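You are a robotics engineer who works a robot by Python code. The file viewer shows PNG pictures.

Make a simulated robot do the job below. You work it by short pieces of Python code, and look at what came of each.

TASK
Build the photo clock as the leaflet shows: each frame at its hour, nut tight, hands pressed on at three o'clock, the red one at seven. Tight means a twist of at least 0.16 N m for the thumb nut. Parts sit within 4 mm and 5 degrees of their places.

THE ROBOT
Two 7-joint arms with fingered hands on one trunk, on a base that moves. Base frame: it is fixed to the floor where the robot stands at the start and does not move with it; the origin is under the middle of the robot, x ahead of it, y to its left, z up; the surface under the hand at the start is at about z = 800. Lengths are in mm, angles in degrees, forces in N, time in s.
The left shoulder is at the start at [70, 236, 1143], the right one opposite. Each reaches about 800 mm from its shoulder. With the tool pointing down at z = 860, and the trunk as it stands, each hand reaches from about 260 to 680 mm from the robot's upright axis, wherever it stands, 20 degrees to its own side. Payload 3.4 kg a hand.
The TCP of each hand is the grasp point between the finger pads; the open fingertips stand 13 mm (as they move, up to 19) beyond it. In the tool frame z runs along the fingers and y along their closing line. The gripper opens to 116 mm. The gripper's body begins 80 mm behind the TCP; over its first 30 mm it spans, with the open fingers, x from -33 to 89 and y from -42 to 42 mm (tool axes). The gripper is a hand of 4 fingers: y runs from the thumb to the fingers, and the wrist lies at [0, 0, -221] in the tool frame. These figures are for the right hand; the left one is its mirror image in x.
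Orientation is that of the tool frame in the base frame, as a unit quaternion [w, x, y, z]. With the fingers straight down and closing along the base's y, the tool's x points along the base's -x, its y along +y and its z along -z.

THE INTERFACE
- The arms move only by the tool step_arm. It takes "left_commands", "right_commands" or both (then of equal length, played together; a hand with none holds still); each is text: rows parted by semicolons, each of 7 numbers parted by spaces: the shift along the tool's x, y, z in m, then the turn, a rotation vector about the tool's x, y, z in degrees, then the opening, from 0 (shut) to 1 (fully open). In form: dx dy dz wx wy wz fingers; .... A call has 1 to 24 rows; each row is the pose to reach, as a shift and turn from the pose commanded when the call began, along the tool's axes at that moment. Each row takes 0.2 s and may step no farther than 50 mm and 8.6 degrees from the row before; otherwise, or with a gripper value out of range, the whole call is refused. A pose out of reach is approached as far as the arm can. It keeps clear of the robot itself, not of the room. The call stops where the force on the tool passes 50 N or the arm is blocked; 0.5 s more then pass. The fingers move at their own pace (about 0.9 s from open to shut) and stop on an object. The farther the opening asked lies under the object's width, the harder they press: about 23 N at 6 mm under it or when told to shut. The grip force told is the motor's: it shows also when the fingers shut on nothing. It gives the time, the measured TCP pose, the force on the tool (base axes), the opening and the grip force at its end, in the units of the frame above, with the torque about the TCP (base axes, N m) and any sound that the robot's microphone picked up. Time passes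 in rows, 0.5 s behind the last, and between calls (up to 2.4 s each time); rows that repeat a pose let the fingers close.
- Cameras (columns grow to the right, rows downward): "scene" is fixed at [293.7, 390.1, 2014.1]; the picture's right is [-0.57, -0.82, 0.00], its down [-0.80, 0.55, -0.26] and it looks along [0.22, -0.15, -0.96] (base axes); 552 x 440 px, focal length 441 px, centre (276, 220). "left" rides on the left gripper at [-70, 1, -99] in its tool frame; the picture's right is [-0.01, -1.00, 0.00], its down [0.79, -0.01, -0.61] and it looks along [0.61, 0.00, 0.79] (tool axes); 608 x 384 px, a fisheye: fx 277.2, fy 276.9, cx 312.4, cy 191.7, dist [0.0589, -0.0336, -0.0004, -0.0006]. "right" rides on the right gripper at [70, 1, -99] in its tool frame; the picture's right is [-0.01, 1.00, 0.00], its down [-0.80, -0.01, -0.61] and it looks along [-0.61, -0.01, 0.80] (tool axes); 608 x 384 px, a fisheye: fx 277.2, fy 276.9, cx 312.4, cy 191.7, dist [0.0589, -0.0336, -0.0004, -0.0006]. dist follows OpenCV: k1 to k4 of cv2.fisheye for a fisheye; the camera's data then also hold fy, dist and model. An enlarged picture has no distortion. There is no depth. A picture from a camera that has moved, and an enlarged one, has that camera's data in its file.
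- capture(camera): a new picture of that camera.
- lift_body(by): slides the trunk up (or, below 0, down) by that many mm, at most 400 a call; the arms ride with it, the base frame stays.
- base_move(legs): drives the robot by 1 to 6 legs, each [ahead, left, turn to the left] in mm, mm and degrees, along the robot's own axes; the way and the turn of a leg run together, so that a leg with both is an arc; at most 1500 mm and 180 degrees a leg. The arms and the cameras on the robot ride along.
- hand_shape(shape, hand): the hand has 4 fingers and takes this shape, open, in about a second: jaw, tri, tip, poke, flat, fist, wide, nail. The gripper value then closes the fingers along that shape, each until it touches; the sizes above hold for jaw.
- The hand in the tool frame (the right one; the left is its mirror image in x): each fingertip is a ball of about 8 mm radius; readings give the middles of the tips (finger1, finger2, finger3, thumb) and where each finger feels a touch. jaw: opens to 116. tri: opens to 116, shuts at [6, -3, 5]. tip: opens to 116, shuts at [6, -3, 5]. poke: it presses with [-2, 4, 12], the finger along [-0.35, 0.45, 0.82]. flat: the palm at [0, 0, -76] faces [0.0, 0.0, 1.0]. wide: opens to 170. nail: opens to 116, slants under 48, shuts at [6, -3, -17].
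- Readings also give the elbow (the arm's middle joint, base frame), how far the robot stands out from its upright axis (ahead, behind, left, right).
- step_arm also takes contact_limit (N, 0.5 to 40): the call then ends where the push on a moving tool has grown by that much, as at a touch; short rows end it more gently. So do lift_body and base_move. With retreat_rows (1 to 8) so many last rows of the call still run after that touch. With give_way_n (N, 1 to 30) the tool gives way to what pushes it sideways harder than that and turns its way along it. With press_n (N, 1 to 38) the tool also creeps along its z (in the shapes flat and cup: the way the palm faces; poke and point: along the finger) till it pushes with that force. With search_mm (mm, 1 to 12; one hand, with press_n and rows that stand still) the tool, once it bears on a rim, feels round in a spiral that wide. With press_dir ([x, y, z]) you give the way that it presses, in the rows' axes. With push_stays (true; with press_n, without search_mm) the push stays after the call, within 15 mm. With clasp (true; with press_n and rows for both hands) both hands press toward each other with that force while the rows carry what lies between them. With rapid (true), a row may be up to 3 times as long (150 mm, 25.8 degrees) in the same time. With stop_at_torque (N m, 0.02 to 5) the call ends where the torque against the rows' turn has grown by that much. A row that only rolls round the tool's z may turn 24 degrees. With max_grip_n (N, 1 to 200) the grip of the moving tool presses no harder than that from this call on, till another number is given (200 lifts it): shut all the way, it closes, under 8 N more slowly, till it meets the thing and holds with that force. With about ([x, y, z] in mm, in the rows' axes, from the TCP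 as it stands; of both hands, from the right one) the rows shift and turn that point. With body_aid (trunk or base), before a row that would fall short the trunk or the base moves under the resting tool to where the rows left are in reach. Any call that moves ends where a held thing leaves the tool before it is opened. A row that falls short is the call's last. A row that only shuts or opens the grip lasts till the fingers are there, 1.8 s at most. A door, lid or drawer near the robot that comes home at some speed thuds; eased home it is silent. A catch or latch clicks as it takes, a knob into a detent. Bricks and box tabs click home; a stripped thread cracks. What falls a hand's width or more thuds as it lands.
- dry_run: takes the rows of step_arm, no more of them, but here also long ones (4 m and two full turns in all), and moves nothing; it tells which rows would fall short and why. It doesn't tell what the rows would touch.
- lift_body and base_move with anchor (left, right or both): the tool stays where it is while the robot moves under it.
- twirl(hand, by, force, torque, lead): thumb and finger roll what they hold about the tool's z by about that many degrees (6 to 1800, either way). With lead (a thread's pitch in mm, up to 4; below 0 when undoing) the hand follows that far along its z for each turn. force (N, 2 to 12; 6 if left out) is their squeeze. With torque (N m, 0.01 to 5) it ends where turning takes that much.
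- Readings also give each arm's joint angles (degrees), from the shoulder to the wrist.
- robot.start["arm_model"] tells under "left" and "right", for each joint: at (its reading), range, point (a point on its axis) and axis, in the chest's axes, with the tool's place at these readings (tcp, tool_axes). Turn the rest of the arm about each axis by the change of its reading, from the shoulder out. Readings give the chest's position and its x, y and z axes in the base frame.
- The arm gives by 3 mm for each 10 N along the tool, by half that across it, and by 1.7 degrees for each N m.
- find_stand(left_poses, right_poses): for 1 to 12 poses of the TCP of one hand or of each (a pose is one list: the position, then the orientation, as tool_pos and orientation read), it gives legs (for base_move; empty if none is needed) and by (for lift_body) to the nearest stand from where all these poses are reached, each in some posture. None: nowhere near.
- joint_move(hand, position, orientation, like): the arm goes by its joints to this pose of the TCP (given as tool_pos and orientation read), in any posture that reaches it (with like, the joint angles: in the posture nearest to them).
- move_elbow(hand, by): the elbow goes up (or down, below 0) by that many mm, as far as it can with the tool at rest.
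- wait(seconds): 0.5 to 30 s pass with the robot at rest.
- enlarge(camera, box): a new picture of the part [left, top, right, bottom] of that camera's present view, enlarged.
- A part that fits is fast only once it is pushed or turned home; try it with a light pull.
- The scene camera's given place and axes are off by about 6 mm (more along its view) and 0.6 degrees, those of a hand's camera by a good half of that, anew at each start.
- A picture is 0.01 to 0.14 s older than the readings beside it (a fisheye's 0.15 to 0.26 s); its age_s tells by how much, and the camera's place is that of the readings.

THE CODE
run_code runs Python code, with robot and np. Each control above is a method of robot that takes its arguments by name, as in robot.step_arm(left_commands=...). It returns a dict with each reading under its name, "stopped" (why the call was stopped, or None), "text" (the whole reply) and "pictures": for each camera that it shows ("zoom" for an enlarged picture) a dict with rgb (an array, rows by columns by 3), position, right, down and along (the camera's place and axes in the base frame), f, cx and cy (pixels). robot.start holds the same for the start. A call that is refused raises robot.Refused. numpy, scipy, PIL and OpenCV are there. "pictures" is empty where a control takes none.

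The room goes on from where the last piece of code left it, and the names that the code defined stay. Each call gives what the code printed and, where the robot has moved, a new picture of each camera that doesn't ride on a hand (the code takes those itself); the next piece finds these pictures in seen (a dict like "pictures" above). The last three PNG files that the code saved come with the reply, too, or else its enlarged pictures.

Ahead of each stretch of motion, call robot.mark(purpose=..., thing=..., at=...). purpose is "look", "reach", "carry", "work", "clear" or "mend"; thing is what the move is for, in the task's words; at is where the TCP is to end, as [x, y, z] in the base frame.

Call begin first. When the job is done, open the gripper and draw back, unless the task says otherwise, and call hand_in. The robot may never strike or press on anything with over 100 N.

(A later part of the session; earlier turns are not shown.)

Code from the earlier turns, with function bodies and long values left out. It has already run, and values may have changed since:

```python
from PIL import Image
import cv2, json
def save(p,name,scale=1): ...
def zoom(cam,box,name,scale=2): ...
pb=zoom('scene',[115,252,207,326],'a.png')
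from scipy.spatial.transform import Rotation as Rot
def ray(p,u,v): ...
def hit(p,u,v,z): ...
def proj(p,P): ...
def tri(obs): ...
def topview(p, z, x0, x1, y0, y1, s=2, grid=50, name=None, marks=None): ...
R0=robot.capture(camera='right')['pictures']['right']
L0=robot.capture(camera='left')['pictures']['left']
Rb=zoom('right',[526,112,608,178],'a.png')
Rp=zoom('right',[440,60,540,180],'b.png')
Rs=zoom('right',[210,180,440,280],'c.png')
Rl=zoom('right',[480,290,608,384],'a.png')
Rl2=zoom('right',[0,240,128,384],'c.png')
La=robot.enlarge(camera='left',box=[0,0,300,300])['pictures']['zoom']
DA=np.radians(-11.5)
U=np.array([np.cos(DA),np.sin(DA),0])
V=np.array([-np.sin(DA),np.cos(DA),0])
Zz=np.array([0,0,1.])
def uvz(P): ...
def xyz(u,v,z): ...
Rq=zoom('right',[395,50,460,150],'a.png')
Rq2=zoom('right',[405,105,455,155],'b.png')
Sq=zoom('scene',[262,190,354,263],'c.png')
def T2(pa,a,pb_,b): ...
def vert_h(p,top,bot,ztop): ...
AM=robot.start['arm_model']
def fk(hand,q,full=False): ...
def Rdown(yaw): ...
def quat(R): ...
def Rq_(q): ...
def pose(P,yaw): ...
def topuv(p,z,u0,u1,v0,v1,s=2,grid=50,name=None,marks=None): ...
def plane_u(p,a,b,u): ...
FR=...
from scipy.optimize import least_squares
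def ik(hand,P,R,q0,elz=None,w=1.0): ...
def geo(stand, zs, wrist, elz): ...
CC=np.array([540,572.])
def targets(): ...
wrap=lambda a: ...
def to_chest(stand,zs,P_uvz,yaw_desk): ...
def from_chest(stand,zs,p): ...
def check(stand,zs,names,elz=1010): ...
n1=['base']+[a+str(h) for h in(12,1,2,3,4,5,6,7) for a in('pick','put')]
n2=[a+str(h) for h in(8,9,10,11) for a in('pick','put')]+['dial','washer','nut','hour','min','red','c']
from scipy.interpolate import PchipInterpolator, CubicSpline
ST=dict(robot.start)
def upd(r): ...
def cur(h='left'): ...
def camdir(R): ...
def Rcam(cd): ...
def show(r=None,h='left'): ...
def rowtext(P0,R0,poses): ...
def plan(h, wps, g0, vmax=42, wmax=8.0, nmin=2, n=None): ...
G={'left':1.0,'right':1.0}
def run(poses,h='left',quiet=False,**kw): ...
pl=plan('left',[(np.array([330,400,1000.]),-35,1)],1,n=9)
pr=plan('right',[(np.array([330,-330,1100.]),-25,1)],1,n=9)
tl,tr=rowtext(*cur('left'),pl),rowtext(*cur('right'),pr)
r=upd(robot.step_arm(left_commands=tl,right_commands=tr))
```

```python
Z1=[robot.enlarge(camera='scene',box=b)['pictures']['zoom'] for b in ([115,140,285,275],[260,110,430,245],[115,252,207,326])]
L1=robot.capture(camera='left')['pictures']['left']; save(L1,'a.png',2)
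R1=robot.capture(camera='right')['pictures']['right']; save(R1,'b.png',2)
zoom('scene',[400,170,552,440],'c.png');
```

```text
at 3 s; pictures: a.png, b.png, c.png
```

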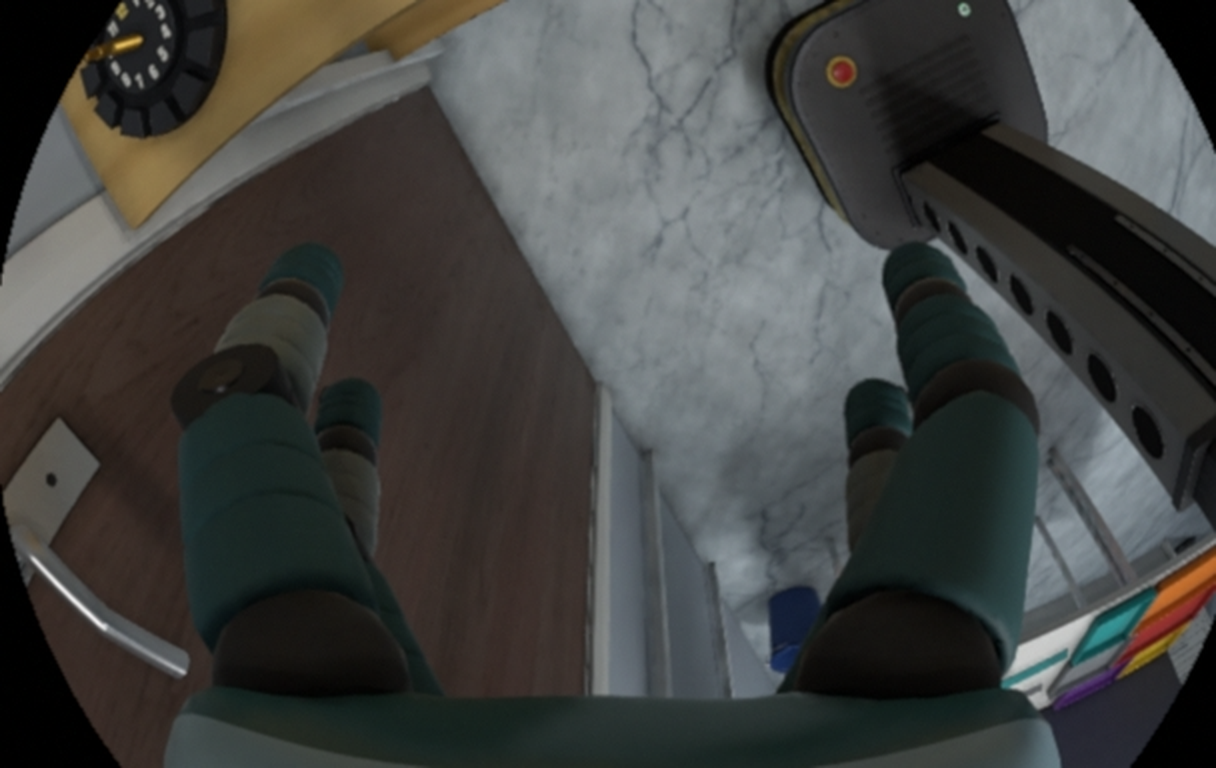

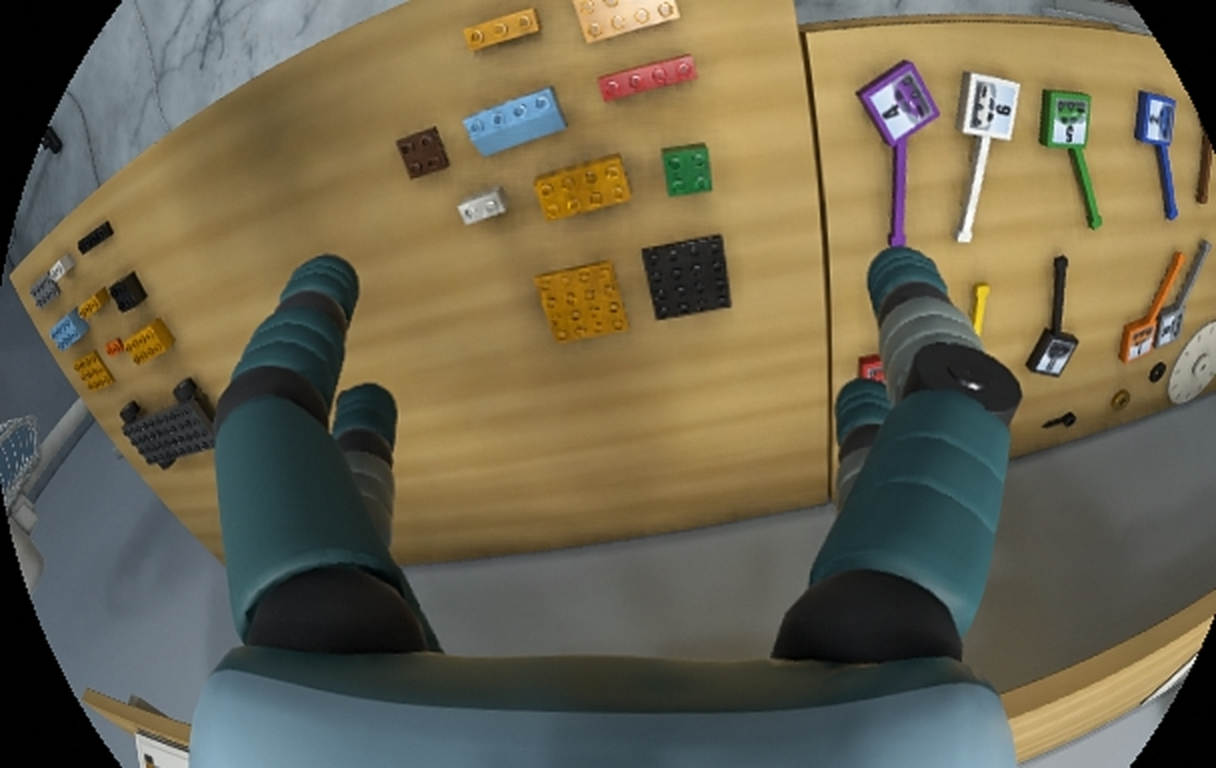

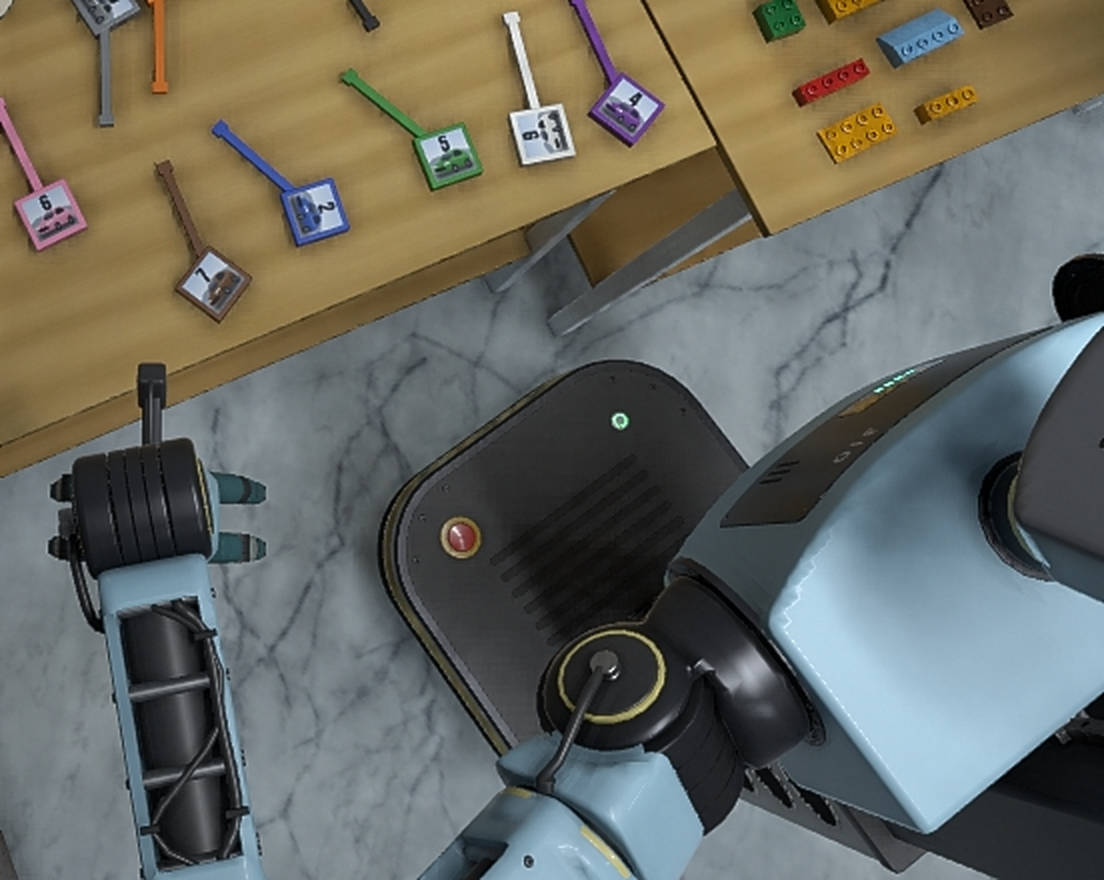

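```python
def leg_to(u,v,psi):
    x,y,hd=ST['robot x, y, heading']; T=xyz(u,v,0)[:2]-[x,y]; th=psi+np.degrees(DA)-hd
    a=np.radians(-(hd+th/2)); M=np.array([[np.cos(a),-np.sin(a)],[np.sin(a),np.cos(a)]]); d=M@T/np.sinc(np.radians(th/2)/np.pi)
    return [float(round(d[0],1)),float(round(d[1],1)),float(round(th,1))]
lg=leg_to(70,100,-20); print(lg)
r=upd(robot.base_move(legs=[lg])); show(r); print(ST['robot x, y, heading'],uvz(ST['robot x, y, heading'][:2]))
r=upd(robot.hand_shape(shape='wide',hand='left')); show(r); print(ST['left_fingertips'])
L2=robot.capture(camera='left')['pictures']['left']; save(L2,'a.png',2)
```

```text
[64.7, 105.2, -31.5]
t=5.4 stop=None uvz=[ 517.6  359.1 1001.2] cd=-55.24 tilt=0.26 w=115.9 gf=0.1 F=[0.9, 0.2, 0.1] T=[-0.03, -0.03, -0.01]
   q [37.2, 110.9, -29.5, 125.9, 109.0, -87.9, 78.9] elbow [ 276.  552. 1226.] chest z 1144.4
[88.0, 84.7, -31.9] [ 69.34690996 100.54400071   0.        ]
t=6.3 stop=None uvz=[ 517.05  359.3  1001.4 ] cd=-55.24 tilt=0.26 w=170.0 gf=0.0 F=[0.2, 0.0, -0.8] T=[0.03, -0.04, 0.0]
   q [37.2, 110.9, -29.5, 125.9, 109.1, -87.9, 78.9] elbow [ 276.  552. 1226.] chest z 1144.4
[[-18.7, 94.0, -13.0], [19.9, 94.2, -12.7], [19.0, -93.9, -13.6], [-19.4, -94.2, -13.1]]
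at 6 s; pictures: scene, a.png
```

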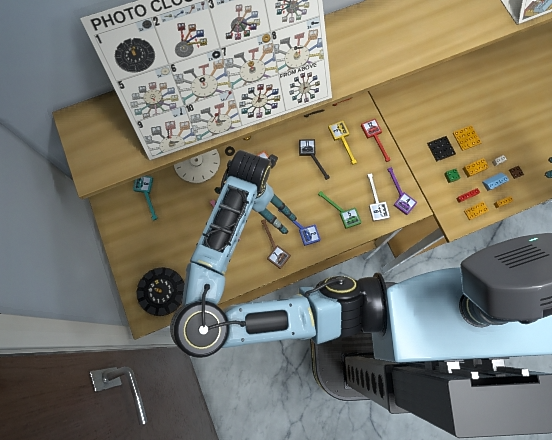

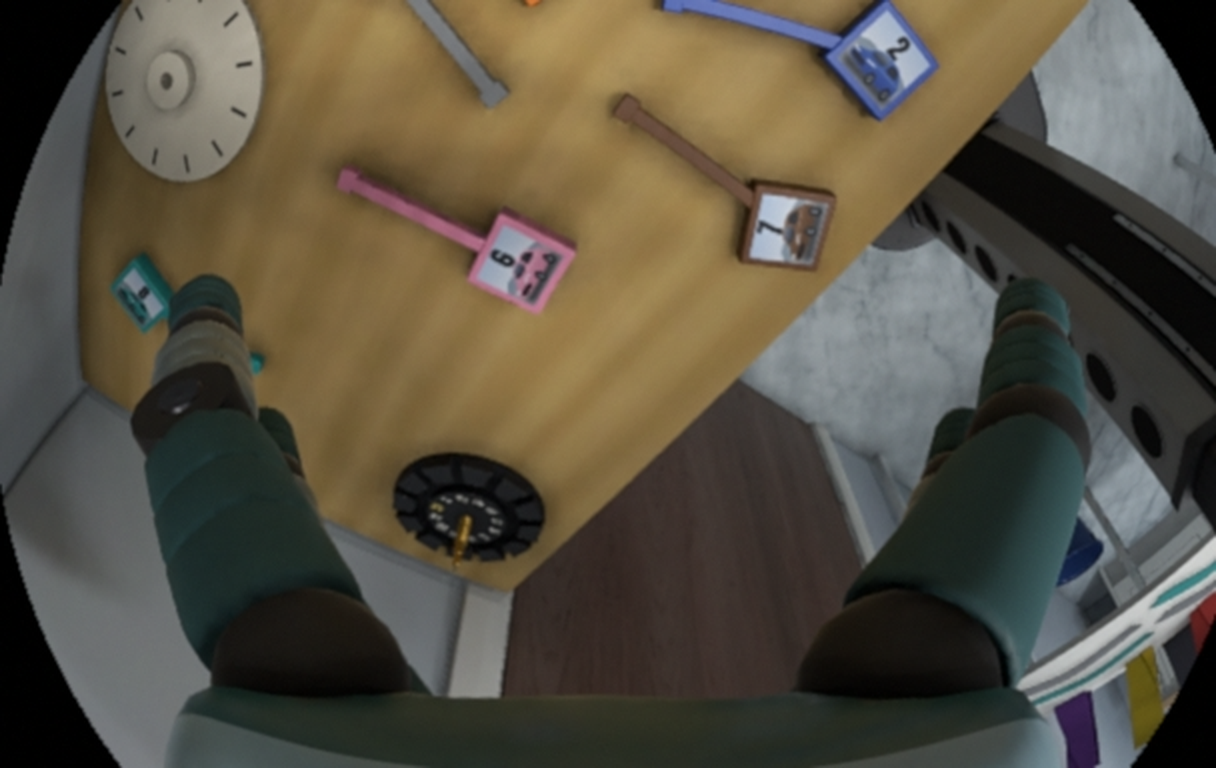

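```python
CAM_P=np.array([-70,1,-99.])
def lview():
    return robot.capture(camera='left')['pictures']['left']
def zoom_pts(Pts,full,cam='left',pad=6,minsz=0):
    uv=proj(full,np.array(Pts)); W,H=full['rgb'].shape[1],full['rgb'].shape[0]
    l,t=uv.min(0)-pad; r_,b=uv.max(0)+pad
    if r_-l<minsz: c=(l+r_)/2; l,r_=c-minsz/2,c+minsz/2
    box=[int(max(0,l)),int(max(0,t)),int(min(W,np.ceil(r_))),int(min(H,np.ceil(b)))]
    p=robot.enlarge(camera=cam,box=box)['pictures']['zoom']
    if cam=='left': p['tcp']=cur()[0]; p['Rt']=cur()[1]
    p['cam']=cam; p['t']=ST['t']
    return p
def ring(c,r,n=16): return [np.asarray(c)+r*np.array([np.cos(a),np.sin(a),0]) for a in np.linspace(0,2*np.pi,n,endpoint=False)]
def sheet(ps,name,scale=1):
    ims=[np.asarray(p['rgb'] if isinstance(p,dict) else p).astype(np.uint8) for p in ps]; H=max(i.shape[0] for i in ims)
    im=np.concatenate([np.pad(i,((0,H-i.shape[0]),(0,4),(0,0))) for i in ims],1); im=Image.fromarray(im)
    if scale!=1: im=im.resize((int(im.width*scale),int(im.height*scale)),Image.LANCZOS)
    im.save(name)
V2={'pink':zoom_pts(ring(xyz(526,452,800),38)+ring(xyz(637,459,800),15),L2),'brown':zoom_pts(ring(xyz(415,344,800),38)+ring(xyz(526,345,800),15),L2),
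    'base':zoom_pts(ring(xyz(454,680,800),72),L2),'dial':zoom_pts(ring(xyz(775,458,800),72),L2)}
sheet([V2['pink'],V2['brown']],'a.png',1.2); sheet([V2['base'],V2['dial']],'b.png',1.2)
P,R=cur(); print(R.T@(L2['position']-P), R.T@L2['right'],R.T@L2['down'],R.T@L2['along'])
print(L0['position'],[ (Rq_(robot.start['left_orientation']).T@L0[k]).round(4) for k in('right','down','along')], Rq_(robot.start['left_orientation']).T@(L0['position']-robot.start['left_tool_pos']))
```

```text
[-68.753325    -1.72349654 -98.54836306] [-0.00965897 -0.99997535 -0.00175071] [ 0.79557098 -0.00661369 -0.6057979 ] [ 0.6057318  -0.00719066  0.795593  ]
[ 455.5  360.5 1205.4] [array([-0.01  , -1.    , -0.0024]), array([ 0.795 , -0.0065, -0.6065]), array([ 0.6065, -0.0079,  0.795 ])] [-69.6   0.  -99. ]
at 6 s; pictures: a.png, b.png
```

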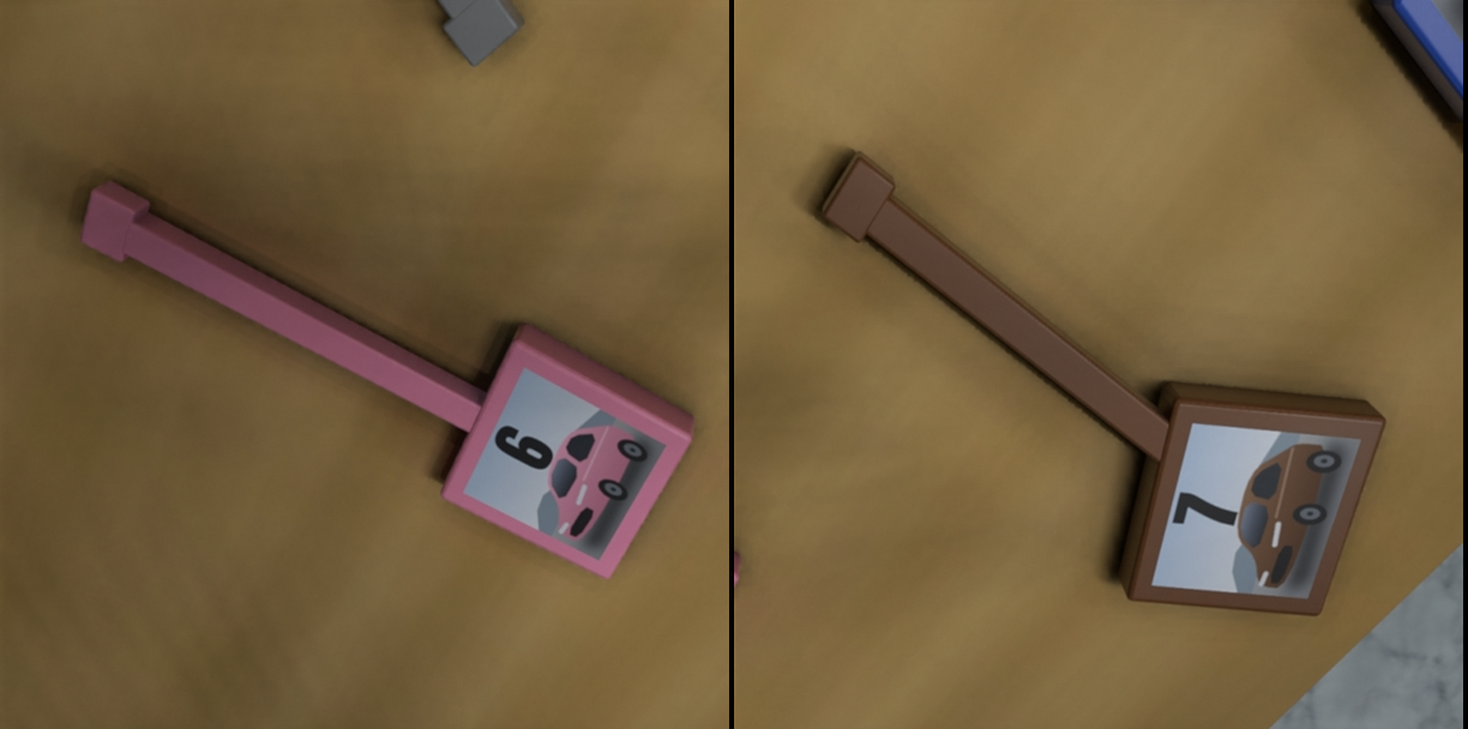

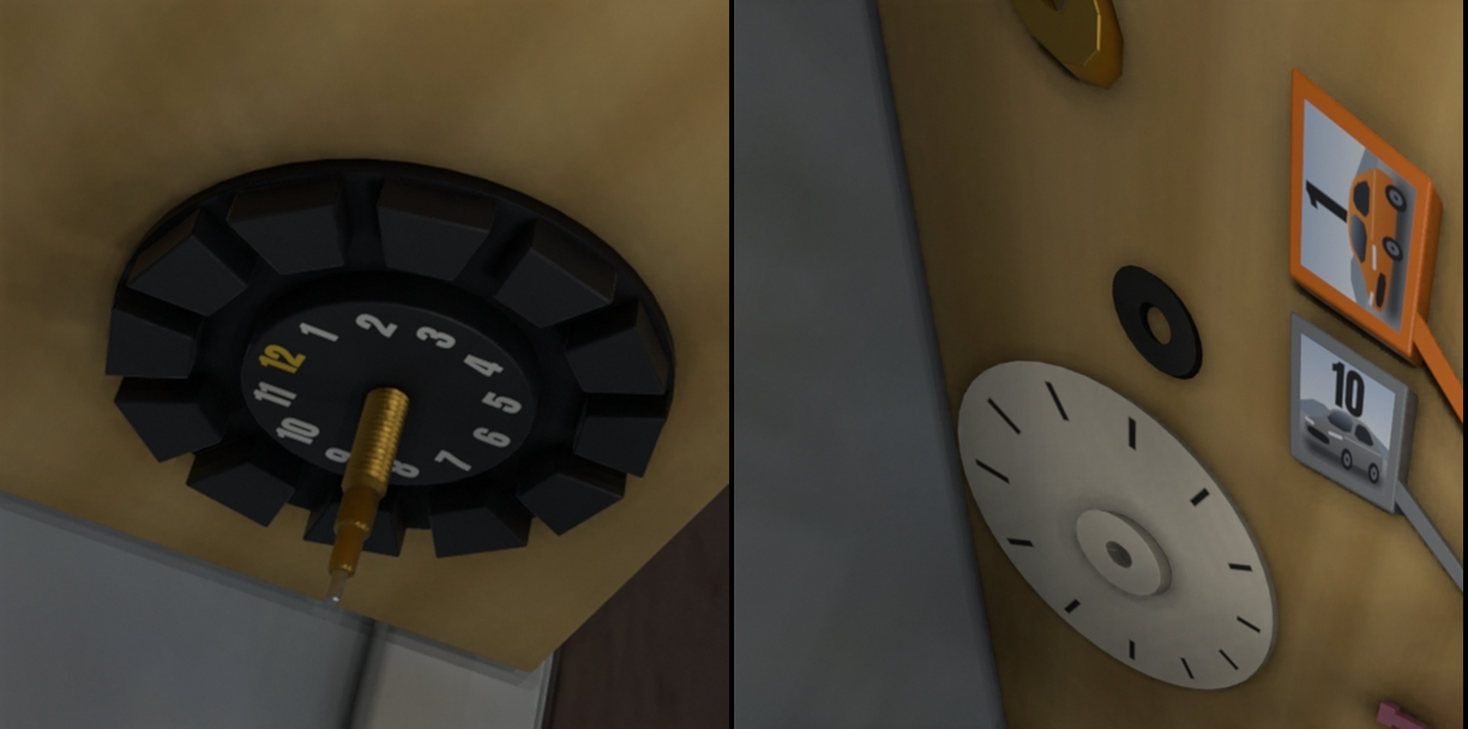

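```python
CMD={'P':None,'R':None}
def camtcp(p):  # tool pose implied by a left picture's camera data
    Rc=np.stack([p['right'],p['down'],p['along']],1); u_,_,vt=np.linalg.svd(Rc); Rc=u_@vt
    R=Rc@RC0.T; return np.array(p['position'])-R@PC0,R
RC0=np.stack([[-0.0098,-1.0,-0.002],[0.7953,-0.0066,-0.6062],[0.6061,-0.0075,0.7953]],1); u_,_,vt=np.linalg.svd(RC0); RC0=u_@vt; PC0=np.array([-70,1,-99.])
HIST=[]
def look(name=None,scale=2):
    p=lview(); P,R=cur(); p['tcp']=P; p['Rt']=R; Pc,Rc=camtcp(p); HIST.append((ST['t'],P,R,Pc,Rc))
    print('cam-implied tcp',uvz(Pc).round(2),'cd',round(camdir(Rc),2),'tilt',(Rc[:2,2]*57.3).round(2),'| read',uvz(P).round(2),round(camdir(R),2),(R[:2,2]*57.3).round(2))
    if name: save(p,name,scale)
    return p
for p in (L0,L1,L2): print(camtcp(p)[0].round(2))
cd0=camdir(cur()[1])
ps=plan('left',[(xyz(470,600,950),(-90-cd0)*0.8,0.95),(xyz(454,680,885),-90-cd0,0.92)],1)
print(len(ps),robot.dry_run(left_commands=rowtext(*cur(),ps))['text'])
r=run(ps); print(ST['left_fingertips'])
L3=look('a.png')
```

```text
[ 385.45  359.45 1106.43]
[ 327.56  398.35 1002.44]
[ 575.36  249.04 1000.93]
10 every row is in reach
left fingertips at the last pose, as now bent (base frame): [[668.0, 538.0, 898.0], [675.0, 576.0, 898.0], [491.0, 613.0, 898.0], [484.0, 576.0, 898.0]]
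t=9.3 stop=None uvz=[452.83 680.95 885.1 ] cd=-89.95 tilt=0.16 w=156.1 gf=0.0 F=[-0.1, 0.4, -0.2] T=[-0.05, 0.02, -0.01]
   q [58.5, 125.5, -87.6, 89.6, 109.4, -66.9, -19.2] elbow [ 190.  560. 1216.] chest z 1143.5
   | left joints allow a turn about the tool's z of: [150.0, -220.0]
[[-19.1, 85.9, -8.2], [19.1, 86.6, -7.1], [19.5, -86.4, -7.4], [-19.7, -86.5, -8.0]]
cam-implied tcp [451.32 680.72 884.45] cd -89.94 tilt [ 0.33 -0.02] | read [452.83 680.95 885.1 ] -89.95 [ 0.16 -0.02]
at 9 s; pictures: scene, a.png
```

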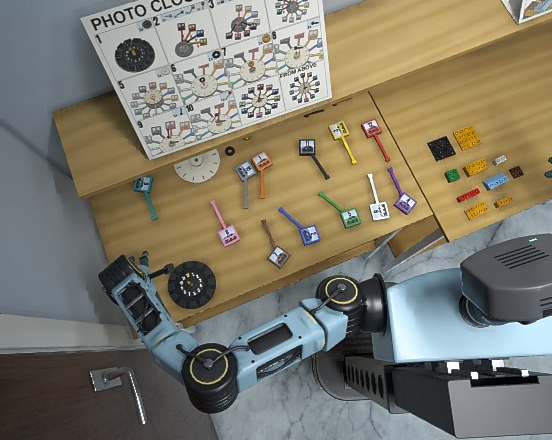

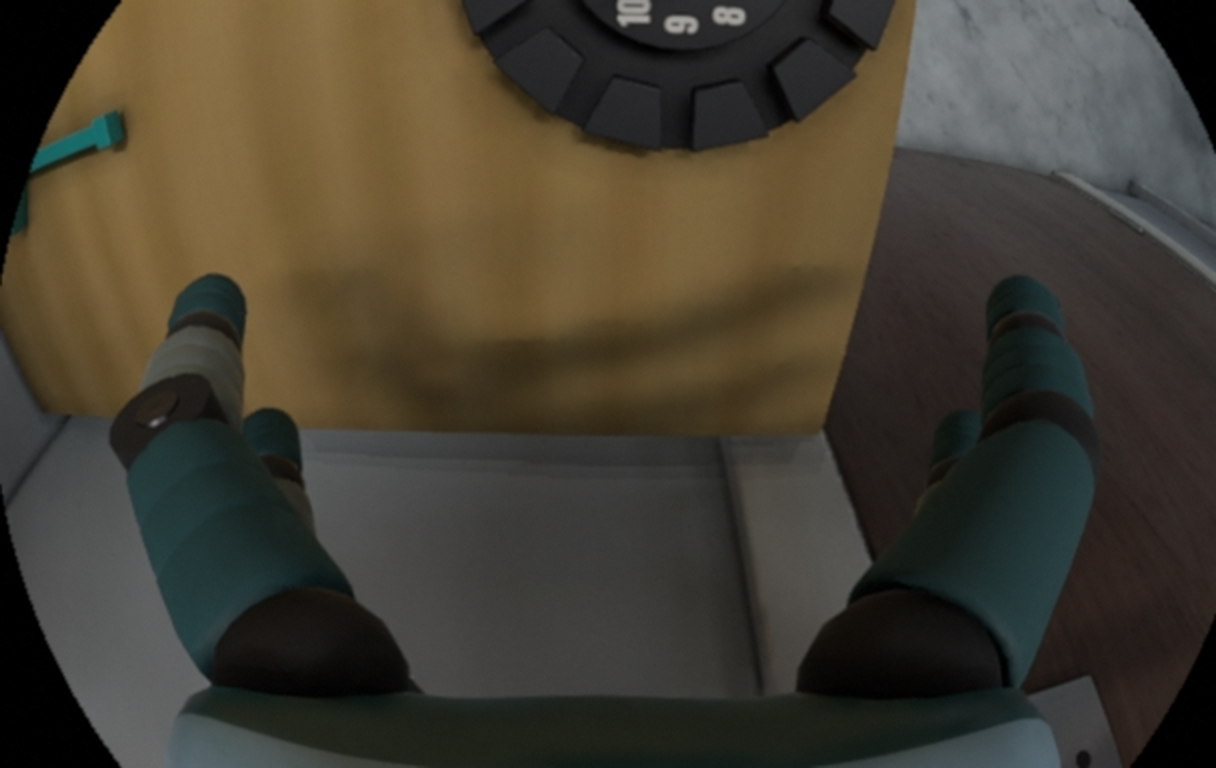

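```python
pb2=zoom('scene',[146,247,238,321],'a.png')
Z2=robot.enlarge(camera='scene',box=[60,50,460,369])['pictures']['zoom']
topuv(Z2,800,340,860,-150,800,s=1.5,name='b.png');
V3=zoom_pts(ring(xyz(430,595,800),72),L3); save(V3,'c.png',1.5)
print(r['text'])
```

```text
t: 9.3
left_tool_pos: [579.5, 577.0, 885.1]
left_orientation: [0.001, 0.774, 0.633, 0.001]
left_contact_force: [-0.1, 0.4, -0.2]
left_ft_torque: [-0.05, 0.02, -0.01]
left_gripper_width: 156.1
left_grasp_force: 0.0
left_shape: wide
left_fingertips: [[-19.1, 85.9, -8.2], [19.1, 86.6, -7.1], [19.5, -86.4, -7.4], [-19.7, -86.5, -8.0]]
left_joint angles: [58.5, 125.5, -87.6, 89.6, 109.4, -66.9, -19.2]
left_elbow: [298.2, 510.6, 1216.2]
right_tool_pos: [194.9, -368.4, 1100.0]
right_orientation: [0.003, 0.473, 0.881, 0.001]
right_contact_force: [-0.4, -0.8, -0.2]
right_ft_torque: [-0.01, 0.01, 0.01]
right_gripper_width: 115.8
right_grasp_force: 0.1
right_shape: jaw
right_fingertips: [[19.0, 66.7, 5.0], [-18.3, 65.8, 4.9], [-18.5, -65.9, 5.1], [18.4, -66.4, 3.8]]
right_joint angles: [124.6, 83.3, -89.7, 123.4, 114.0, -115.6, -19.5]
right_elbow: [-75.9, -409.8, 1177.0]
left joints allow a turn about the tool's z of: [150.0, -220.0]
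trunk travel left (down, up): [-651.0, 289.0]
robot x, y, heading: [88.0, 84.7, -31.9]
stands out: [383.0, 263.0, 736.0, 568.0]
chest position: [90.0, 84.0, 1143.5]
chest axes: [[0.8512, -0.5248, -0.0007], [0.5248, 0.8512, -0.0006], [0.0009, 0.0002, 1.0]]
at 9 s; pictures: a.png, b.png, c.png
```

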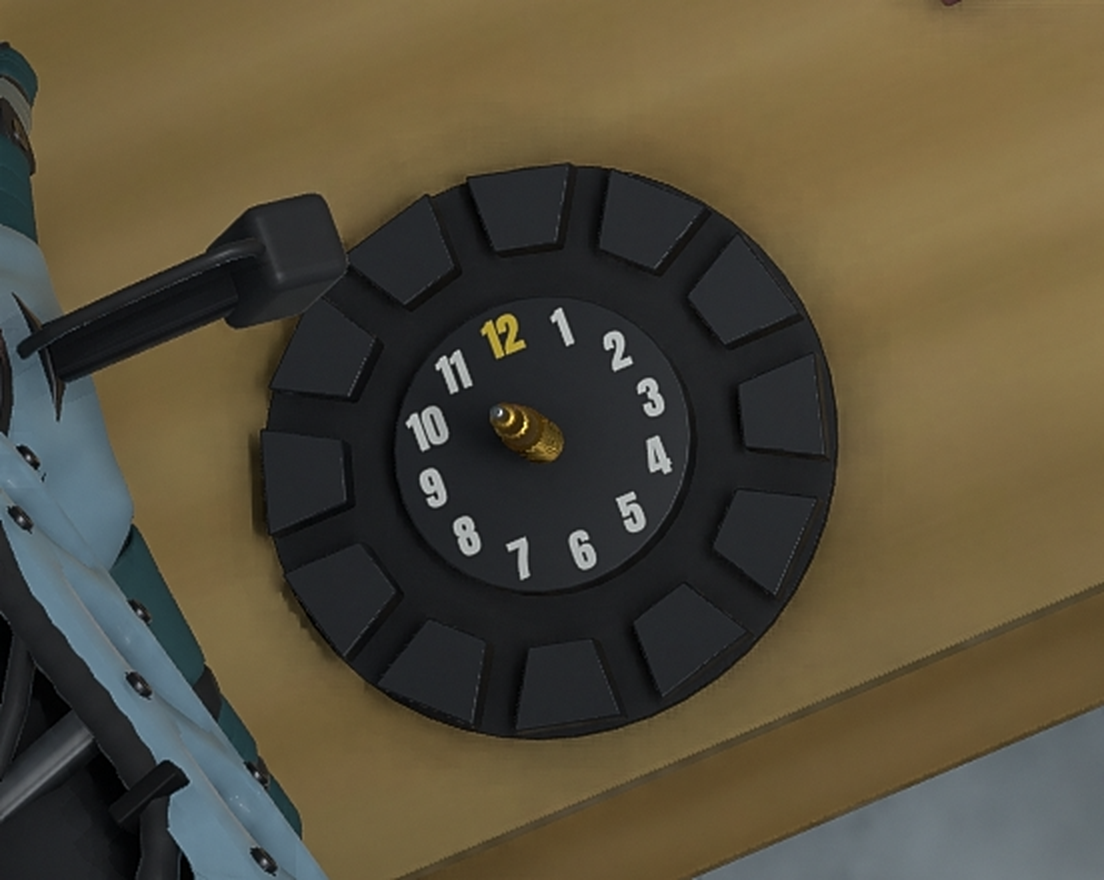

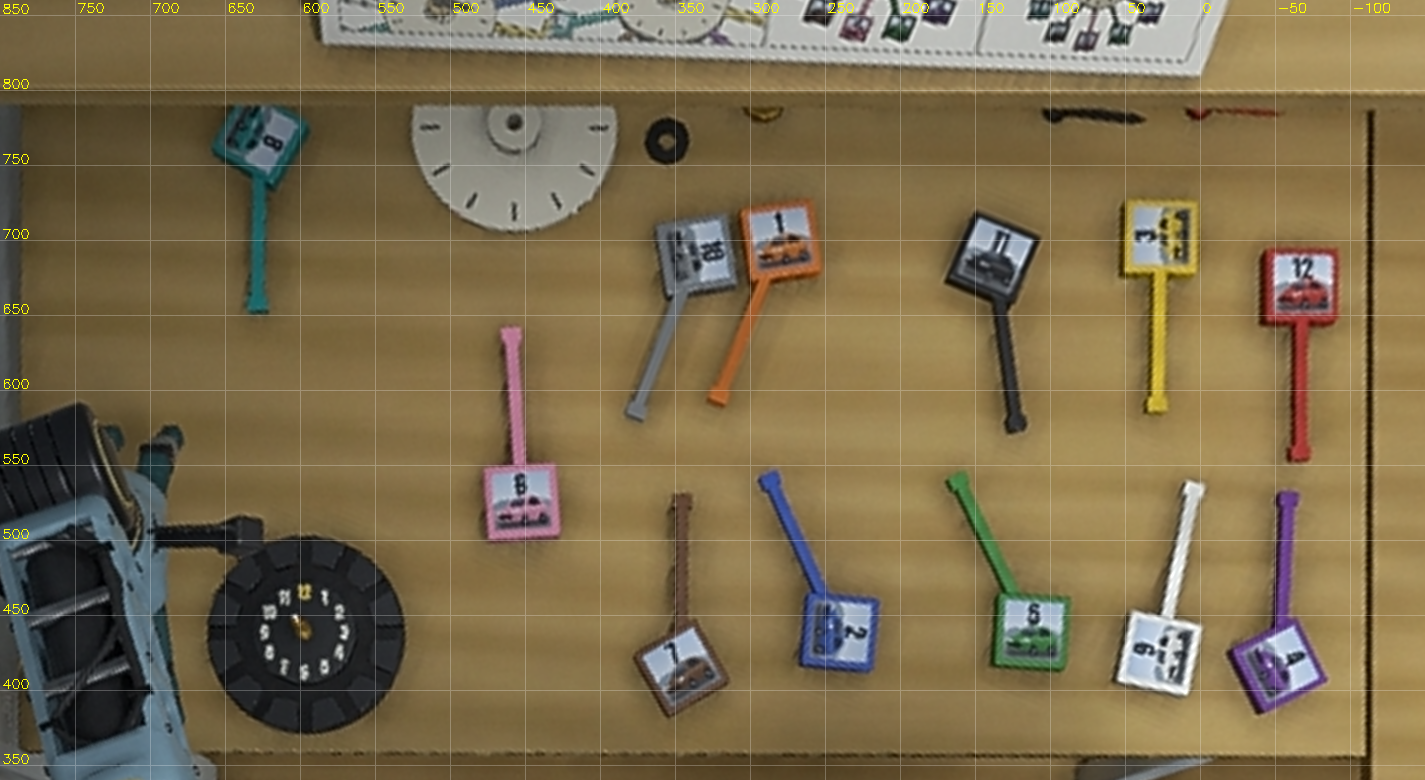

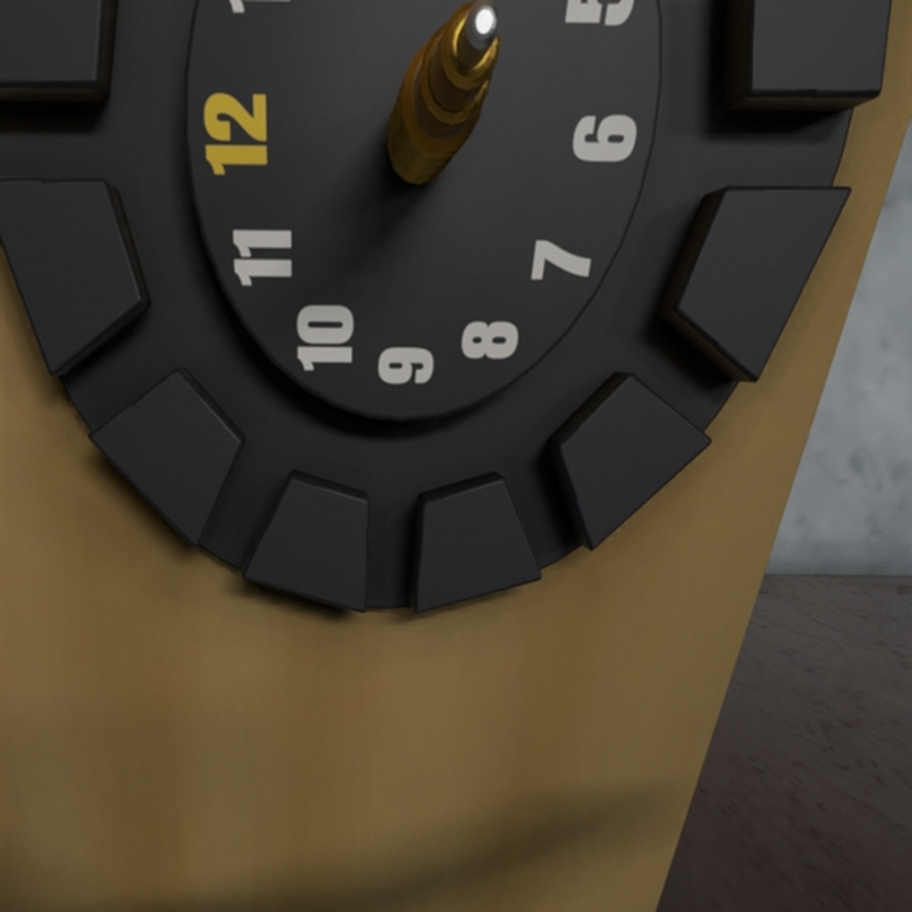

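```python
from scipy import ndimage as ndi
def blobs(p,c,z,thr=0.5):
    im=topuv(p,z,c[0]-36,c[0]+36,c[1]-36,c[1]+36,s=8,grid=0).astype(float)
    g=im[...,:2].mean(2); out={}
    for h in range(1,13):
        a=np.radians(-30*h); r0,c0=(36-26.5*np.cos(a))*8,(36-26.5*np.sin(a))*8
        yy,xx=np.mgrid[:g.shape[0],:g.shape[1]]; m=np.hypot(yy-r0,xx-c0)<6.8*8
        lo,hi=np.percentile(g[m],20),np.percentile(g[m],97); w=np.clip((g-lo)/(hi-lo)-0.3,0,0.4)*m
        out[h]=np.array([c[0]+36-((yy+.5)*w).sum()/w.sum()/8,c[1]+36-((xx+.5)*w).sum()/w.sum()/8])
    return out,im.astype(np.uint8)
bs,i1=blobs(pb2,(437.5,596),803)
for z in (800,803,806):
    bl,i2=blobs(V3,(437,596),z); print(z,np.linalg.norm(bl[12]-bl[6]).round(2),((bl[12]+bl[6])/2).round(2), np.linalg.norm(bs[12]-bs[6]).round(2),((bs[12]+bs[6])/2).round(2))
a=topuv(pb2,803,365,510,525,670,s=5,grid=10); b=topuv(V3,803,365,510,525,670,s=5,grid=10)
sheet([np.clip(a*1.8,0,255),np.clip(b*1.8,0,255)],'a.png')
bb,_=blobs(V2['base'],(454,680),805); b0,_=blobs(pb,(454,680),805); br,_=blobs(Rb,(454,680),805)
print({h:(bb[h].round(1),b0[h].round(1),br[h].round(1)) for h in(12,2,4,6)})
```

```text
800 50.8 [436.12 598.34] 53.48 [437.95 596.52]
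803 50.07 [436.4  598.53] 53.48 [437.95 596.52]
806 49.42 [436.64 598.69] 53.48 [437.95 596.52]
{12: (array([478.8, 683.8]), array([479.8, 680.9]), array([481. , 682.2])), 2: (array([465.7, 661.1]), array([467. , 657.6]), array([468.1, 658.7])), 4: (array([439.5, 659.7]), array([440.4, 656.9]), array([441.2, 657.7])), 6: (array([424.4, 683.6]), array([426.4, 679.9]), array([427. , 680.8]))}
at 9 s; pictures: a.png
```

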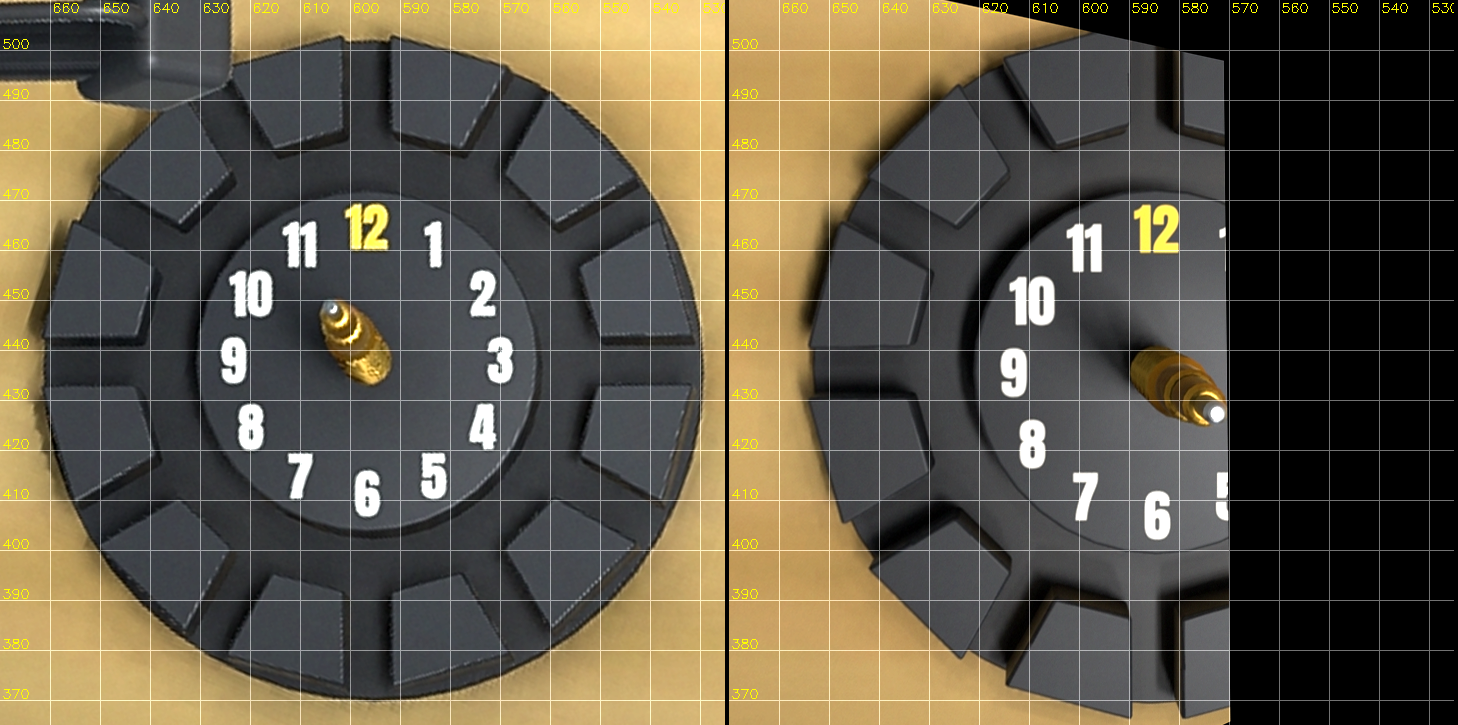

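```python
MD=np.stack([U,V,Zz])
CAL={'scene':np.zeros(6),'left':np.zeros(6),'right':np.zeros(6)}
def camname(p):
    if 'cam' in p: return p['cam']
    if abs(p['position'][2]-2014.1)<1: return 'scene'
    return None
def D(p,cal=None,dp=None):
    # picture with camera data in the desk frame, with mount correction (camera axes: shift mm, turn deg)
    c=CAL[camname(p)] if cal is None else cal
    Rc=np.stack([p['right'],p['down'],p['along']],1); u_,_,vt=np.linalg.svd(Rc); Rc=MD@(u_@vt); C=MD@np.array(p['position'])
    C=C+Rc@c[:3]; Rc=Rc@Rot.from_rotvec(c[3:],degrees=True).as_matrix()
    if dp is not None: C=C+dp[:3]; Rc=Rot.from_rotvec(dp[3:],degrees=True).as_matrix()@Rc
    q=dict(p); q.update(position=C,right=Rc[:,0],down=Rc[:,1],along=Rc[:,2]); return q
for p in (Rb,Rp,Rs,Rq,Rq2,R0,R1,Rl,Rl2): p['cam']='right'
for p in (L0,L1,L2,L3,La): p['cam']='left'
def rot2(a): a=np.radians(a); return np.array([[np.cos(a),-np.sin(a),0],[np.sin(a),np.cos(a),0],[0,0,1]])
PH=19.0
def square(hs,ang=0,z=0,c=(0,0)):
    return np.array([[hs,hs,0],[hs,-hs,0],[-hs,-hs,0],[-hs,hs,0]])@rot2(ang).T+[c[0],c[1],z]
def segs(poly): return [(poly[i],poly[(i+1)%len(poly)]) for i in range(len(poly))]
def sample(sg,step=1.0,trim=0.8):
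    Pp=[];Tt=[];I=[]
    for i,(a,b) in enumerate(sg):
        L=np.linalg.norm(b-a); t=(b-a)/L; n=max(2,int((L-2*trim)/step))
        for s in np.linspace(min(trim,L*.3),L-min(trim,L*.3),n): Pp.append(a+s*t);Tt.append(t);I.append(i)
    return np.array(Pp),np.array(Tt),np.array(I)
def img_f(p,sig=0.8):
    k=('f',sig); 
    if 'cache' not in p: p['cache']={}
    if k not in p['cache']: p['cache'][k]=cv2.GaussianBlur(np.sqrt(np.asarray(p['rgb']).astype(np.float32)+4)*16,(0,0),sig)
    return p['cache'][k]
def samp(im,uv):
    sh=uv.shape[:-1]; q=(uv.reshape(-1,2)-0.5)
    return np.stack([ndi.map_coordinates(im[...,c],[q[:,1],q[:,0]],order=1,mode='nearest') for c in range(3)],-1).reshape(*sh,3)
def find_edges(q,Pw,Tw,kmm):
    uv=proj(q,Pw); t=proj(q,Pw+Tw*0.2)-uv; t/=np.linalg.norm(t,axis=1,keepdims=True)+1e-9; n=np.stack([-t[:,1],t[:,0]],1)
    Nw=np.cross(Tw,Zz); sc=np.abs(((proj(q,Pw+Nw*0.2)-uv)*n).sum(1))/0.2; sc=np.where(np.linalg.norm(Nw,axis=1)<0.5,np.median(sc),sc)
    k=np.maximum(kmm*sc,2.0); s=np.linspace(-1,1,41)[None,:]*k[:,None]
    im=img_f(q); g=0
    for o in(-1.5,0,1.5):
        c=uv[:,None,:]+s[...,None]*n[:,None,:]+o*t[:,None,:]
        g=g+samp(im,c+0.6*n[:,None,:])-samp(im,c-0.6*n[:,None,:])
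    g=np.linalg.norm(g,axis=2)/3; j=np.argmax(g[:,1:-1]*np.exp(-0.5*np.linspace(-1,1,41)[1:-1]**2),1)+1; i=np.arange(len(j))
    a,b,c=g[i,j-1],g[i,j],g[i,j+1]; d=np.clip(0.5*(a-c)/np.minimum(a-2*b+c,-1e-6),-1,1)
    off=s[i,j]+d*k/20; H,W=im.shape[:2]
    ok=(uv[:,0]>2)&(uv[:,0]<W-2)&(uv[:,1]>2)&(uv[:,1]<H-2)&(((Pw-q['position'])@q['along'])>0)
    return uv+off[:,None]*n,n,b*ok,sc
def coarse(q,Pm,Tm,x0,rng=14,arng=4,astep=1,s=3):
    ext=np.abs(Pm[:,:2]).max()*1.45+rng+3
    u0,u1,v0,v1=x0[0]-ext,x0[0]+ext,x0[1]-ext,x0[1]+ext
    im=topview(q,x0[2],u0,u1,v0,v1,s,0); valid=cv2.erode((im.sum(2)>0).astype(np.uint8),np.ones((7,7)))
    f=cv2.GaussianBlur(np.sqrt(im.astype(np.float32)+4)*16,(0,0),1.5); gr=-np.gradient(f,axis=0); gc=-np.gradient(f,axis=1)
    best=(-1,None); R_=int(rng*s)
    for da in np.arange(-arng,arng+1e-6,astep):
        Pw=Pm@rot2(x0[3]+da).T+x0[:3]; Nw=np.cross(Tm@rot2(x0[3]+da).T,Zz); sc=np.zeros((2*R_+1,2*R_+1))
        for P_,N_ in zip(Pw,Nw):
            r_,c_=int((u1-P_[0])*s),int((v1-P_[1])*s); sl=(slice(r_-R_,r_+R_+1),slice(c_-R_,c_+R_+1))
            sc+=np.minimum(np.linalg.norm(gr[sl]*N_[0]+gc[sl]*N_[1],axis=2),14)*valid[sl]
        i,j=np.unravel_index(sc.argmax(),sc.shape)
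        if sc[i,j]>best[0]: best=(sc[i,j],np.array([x0[0]-(i-R_)/s,x0[1]-(j-R_)/s,x0[2],x0[3]+da]))
    return best[1]
def photo_corners(p,h,z=817,x0=None):
    q=D(p); f,hd=map(np.array,FR[h]); yaw=np.degrees(np.arctan2(*(hd-f)[[1,0]]))+30*h  # direction of the picture's top
    Pm,Tm,I=sample(segs(square(PH)),2); P2,T2_,_=sample(segs(square(24)),4)
    x=coarse(q,np.r_[Pm,P2],np.r_[Tm,T2_],np.array([hd[0],hd[1]-5,z,yaw]) if x0 is None else x0,rng=20,arng=3)
    C3=square(PH,x[3],x[2],x[:2])
    for kmm in(2.0,1.0):
        Pw,Tw,I=sample(segs(C3),0.7,2); e,n,w,sc=find_edges(q,Pw,Tw,kmm); Ls=[]
        if (w>0).mean()<0.95: return None
        for i in range(4):
            vx,vy,a,b=cv2.fitLine(e[I==i].astype(np.float32),cv2.DIST_WELSCH,0.7,0.01,0.01).ravel(); Ls.append(np.cross([a,b,1],[a+vx,b+vy,1]))
        c=[np.cross(Ls[i-1],Ls[i]) for i in range(4)]; c=np.array([k[:2]/k[2] for k in c])
        C3=np.array([hit(q,a,b,z) for a,b in c])
    return c,C3
OBS=[]
for nm,p,hs in [('Z1a',Z1[0],(6,7,10,1)),('Z1b',Z1[1],(2,5,4,12,3,11)),('Sq',Sq,(2,)),('Rp',Rp,(6,7)),('Rq',Rq,(2,)),('Rs',Rs,(3,11,1)),('pink',V2['pink'],(6,)),('brown',V2['brown'],(7,)),('dial',V2['dial'],(1,10))]:
    for h in hs:
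        o=photo_corners(p,h)
        if o is None: print(nm,h,None); continue
        c,C3=o; print(nm,h,C3.mean(0)[:2].round(1),[float(np.linalg.norm(C3[i]-C3[i-1]).round(2)) for i in range(4)]); OBS.append((p,h,c))
```

```text
Z1a 6 [522. 452.] [37.36, 38.19, 37.42, 37.49]
Z1a 7 None
Z1a 10 [684.6 336.3] [37.0, 38.17, 35.09, 37.7]
Z1a 1 [694.2 281.5] [37.38, 38.3, 37.27, 38.66]
Z1b 2 [436.  242.1] [35.84, 38.12, 38.29, 38.25]
Z1b 5 [436.2 116. ] [38.66, 38.12, 38.35, 38.36]
Z1b 4 [414.2 -47.6] [36.11, 38.21, 36.56, 38.09]
Z1b 12 [664.1 -61.6] [38.58, 38.37, 38.55, 38.5]
Z1b 3 [695.8  31.8] [37.93, 38.74, 37.9, 38.47]
Z1b 11 [682.5 140.9] [37.59, 38.38, 38.59, 38.13]
Sq 2 [436.  242.6] [38.08, 37.97, 38.0, 37.98]
Rp 6 [522.9 440. ] [37.62, 37.79, 37.64, 37.45]
Rp 7 [413.7 334.9] [37.88, 37.7, 37.91, 37.59]
Rq 2 [437.3 231.4] [37.76, 37.77, 37.72, 37.72]
Rs 3 [697.3  21.4] [37.99, 38.77, 37.97, 38.33]
Rs 11 [683.8 130.7] [38.3, 38.17, 38.28, 38.05]
Rs 1 [695. 271.] [37.87, 38.08, 38.55, 38.43]
pink 6 [525.2 444.3] [37.67, 38.06, 37.73, 37.57]
brown 7 [416.1 338.8] [37.8, 37.88, 37.82, 37.78]
dial 1 [697.9 273.9] [38.21, 38.38, 38.49, 38.32]
dial 10 [688.6 329.1] [37.85, 38.3, 35.49, 38.19]
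at 9 s; pictures: none, as the robot has not moved
```

```python
OBS=[o for o in OBS if np.ptp([np.linalg.norm(a-b) for a,b in segs(np.array([hit(D(o[0]),x,y,817) for x,y in o[2]]))])<0.85]
for b in ([205,205,297,278],[230,135,322,208],[360,165,452,238]):
    p=robot.enlarge(camera='scene',box=b)['pictures']['zoom']
    for h in (6,7,1,4,10):
        uv=proj(D(p),np.r_[FR[h][1],817]); 
        if 60<uv[0]<490 and 60<uv[1]<380:
            o=photo_corners(p,h)
            if o is not None and np.ptp([np.linalg.norm(a-b) for a,b in segs(o[1])])<0.85: OBS.append((p,h,o[0])); print(h,o[1].mean(0).round(1))
def vkey(p): return (camname(p),tuple(np.round(p['position'],1)))
def BA(OBS,verbose=True):
    hs=sorted({o[1] for o in OBS}); views=sorted({vkey(o[0]) for o in OBS if camname(o[0])!='scene'})
    x0=[np.r_[CAL['scene'],CAL['left'],CAL['right']],[817,19]]
    for h in hs:
        o=[o for o in OBS if o[1]==h][-1]; C3=np.array([hit(D(o[0]),a,b,817) for a,b in o[2]]); d=C3[0]+C3[1]-C3[2]-C3[3]
        x0.append([*C3.mean(0)[:2],np.degrees(np.arctan2(d[1],d[0]))])
    x0=np.r_[np.concatenate(x0),np.zeros(6*len(views))]; n0=20+3*len(hs)
    def f(x):
        cal=dict(scene=x[:6],left=x[6:12],right=x[12:18]); res=[]
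        for p,h,c in OBS:
            k=vkey(p); dp=x[n0+6*views.index(k):][:6] if k in views else None
            y=x[20+3*hs.index(h):][:3]; res.append((proj(D(p,cal[k[0]],dp),square(x[19],y[2],x[18],y[:2]))-c).ravel()/0.35)
        res+= [x[:6]/[5,5,9,.5,.5,.5],x[6:18]/([2.5]*3+[.25]*3+[2.5]*3+[.25]*3),x[n0:]/np.tile([.6,.6,.6,.08,.08,.08],len(views))]
        return np.concatenate(res)
    s=least_squares(f,x0,loss='soft_l1'); x=s.x; cov=np.linalg.pinv(s.jac.T@s.jac); sd=np.sqrt(np.diag(cov))
    if verbose:
        for i,k in enumerate(('scene','left','right')): print(k,x[6*i:6*i+6].round(2),'+-',sd[6*i:6*i+6].round(2))
        print('z top, half',x[18:20].round(2),sd[18:20].round(2),'rms',np.sqrt(np.mean(s.fun[:8*len(OBS)]**2))*0.35)
    return x,{h:x[20+3*i:23+3*i] for i,h in enumerate(hs)}
x,FP=BA(OBS); CAL.update(scene=x[:6],left=x[6:12],right=x[12:18]); print({h:v.round(1) for h,v in FP.items()})
def bright(im,k=1.8): return np.clip(im*k,0,255).astype(np.uint8)
sheet([bright(topview(D(pb2),815,365,510,515,660,s=5,grid=10)),bright(topview(D(V3),815,365,510,515,660,s=5,grid=10))],'a.png')
```

```text
6 [521.8 452.  817. ]
7 [412.2 346.8 817. ]
1 [693.7 281.4 817. ]
4 [413.8 -46.8 817. ]
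scene [ 5.31 -3.99 -4.27 -0.1   0.03  0.01] +- [3.76 3.63 7.53 0.15 0.14 0.2 ]
left [ 0.54 -0.48  1.81 -0.36  0.15  0.23] +- [2.21 1.92 2.41 0.14 0.16 0.19]
right [ 0.94  1.22 -0.37  0.34  0.16  0.1 ] +- [2.2  2.22 1.99 0.12 0.15 0.17]
z top, half [813.71  19.11] [3.88 0.16] rms 0.21200500356312388
{1: array([694.9, 274.7,   8.2]), 2: array([435.6, 235.6, -95.4]), 3: array([696.8,  23.4,  88.8]), 4: array([413.2, -55.7, -63.3]), 5: array([435.8, 108.2,  -3.9]), 6: array([522.1, 446.4,   3.6]), 7: array([411.7, 340.5,  29.8]), 11: array([683.4, 133.4, -22.2]), 12: array([ 6.65e+02, -7.05e+01, -3.00e-01])}
at 9 s; pictures: a.png
```

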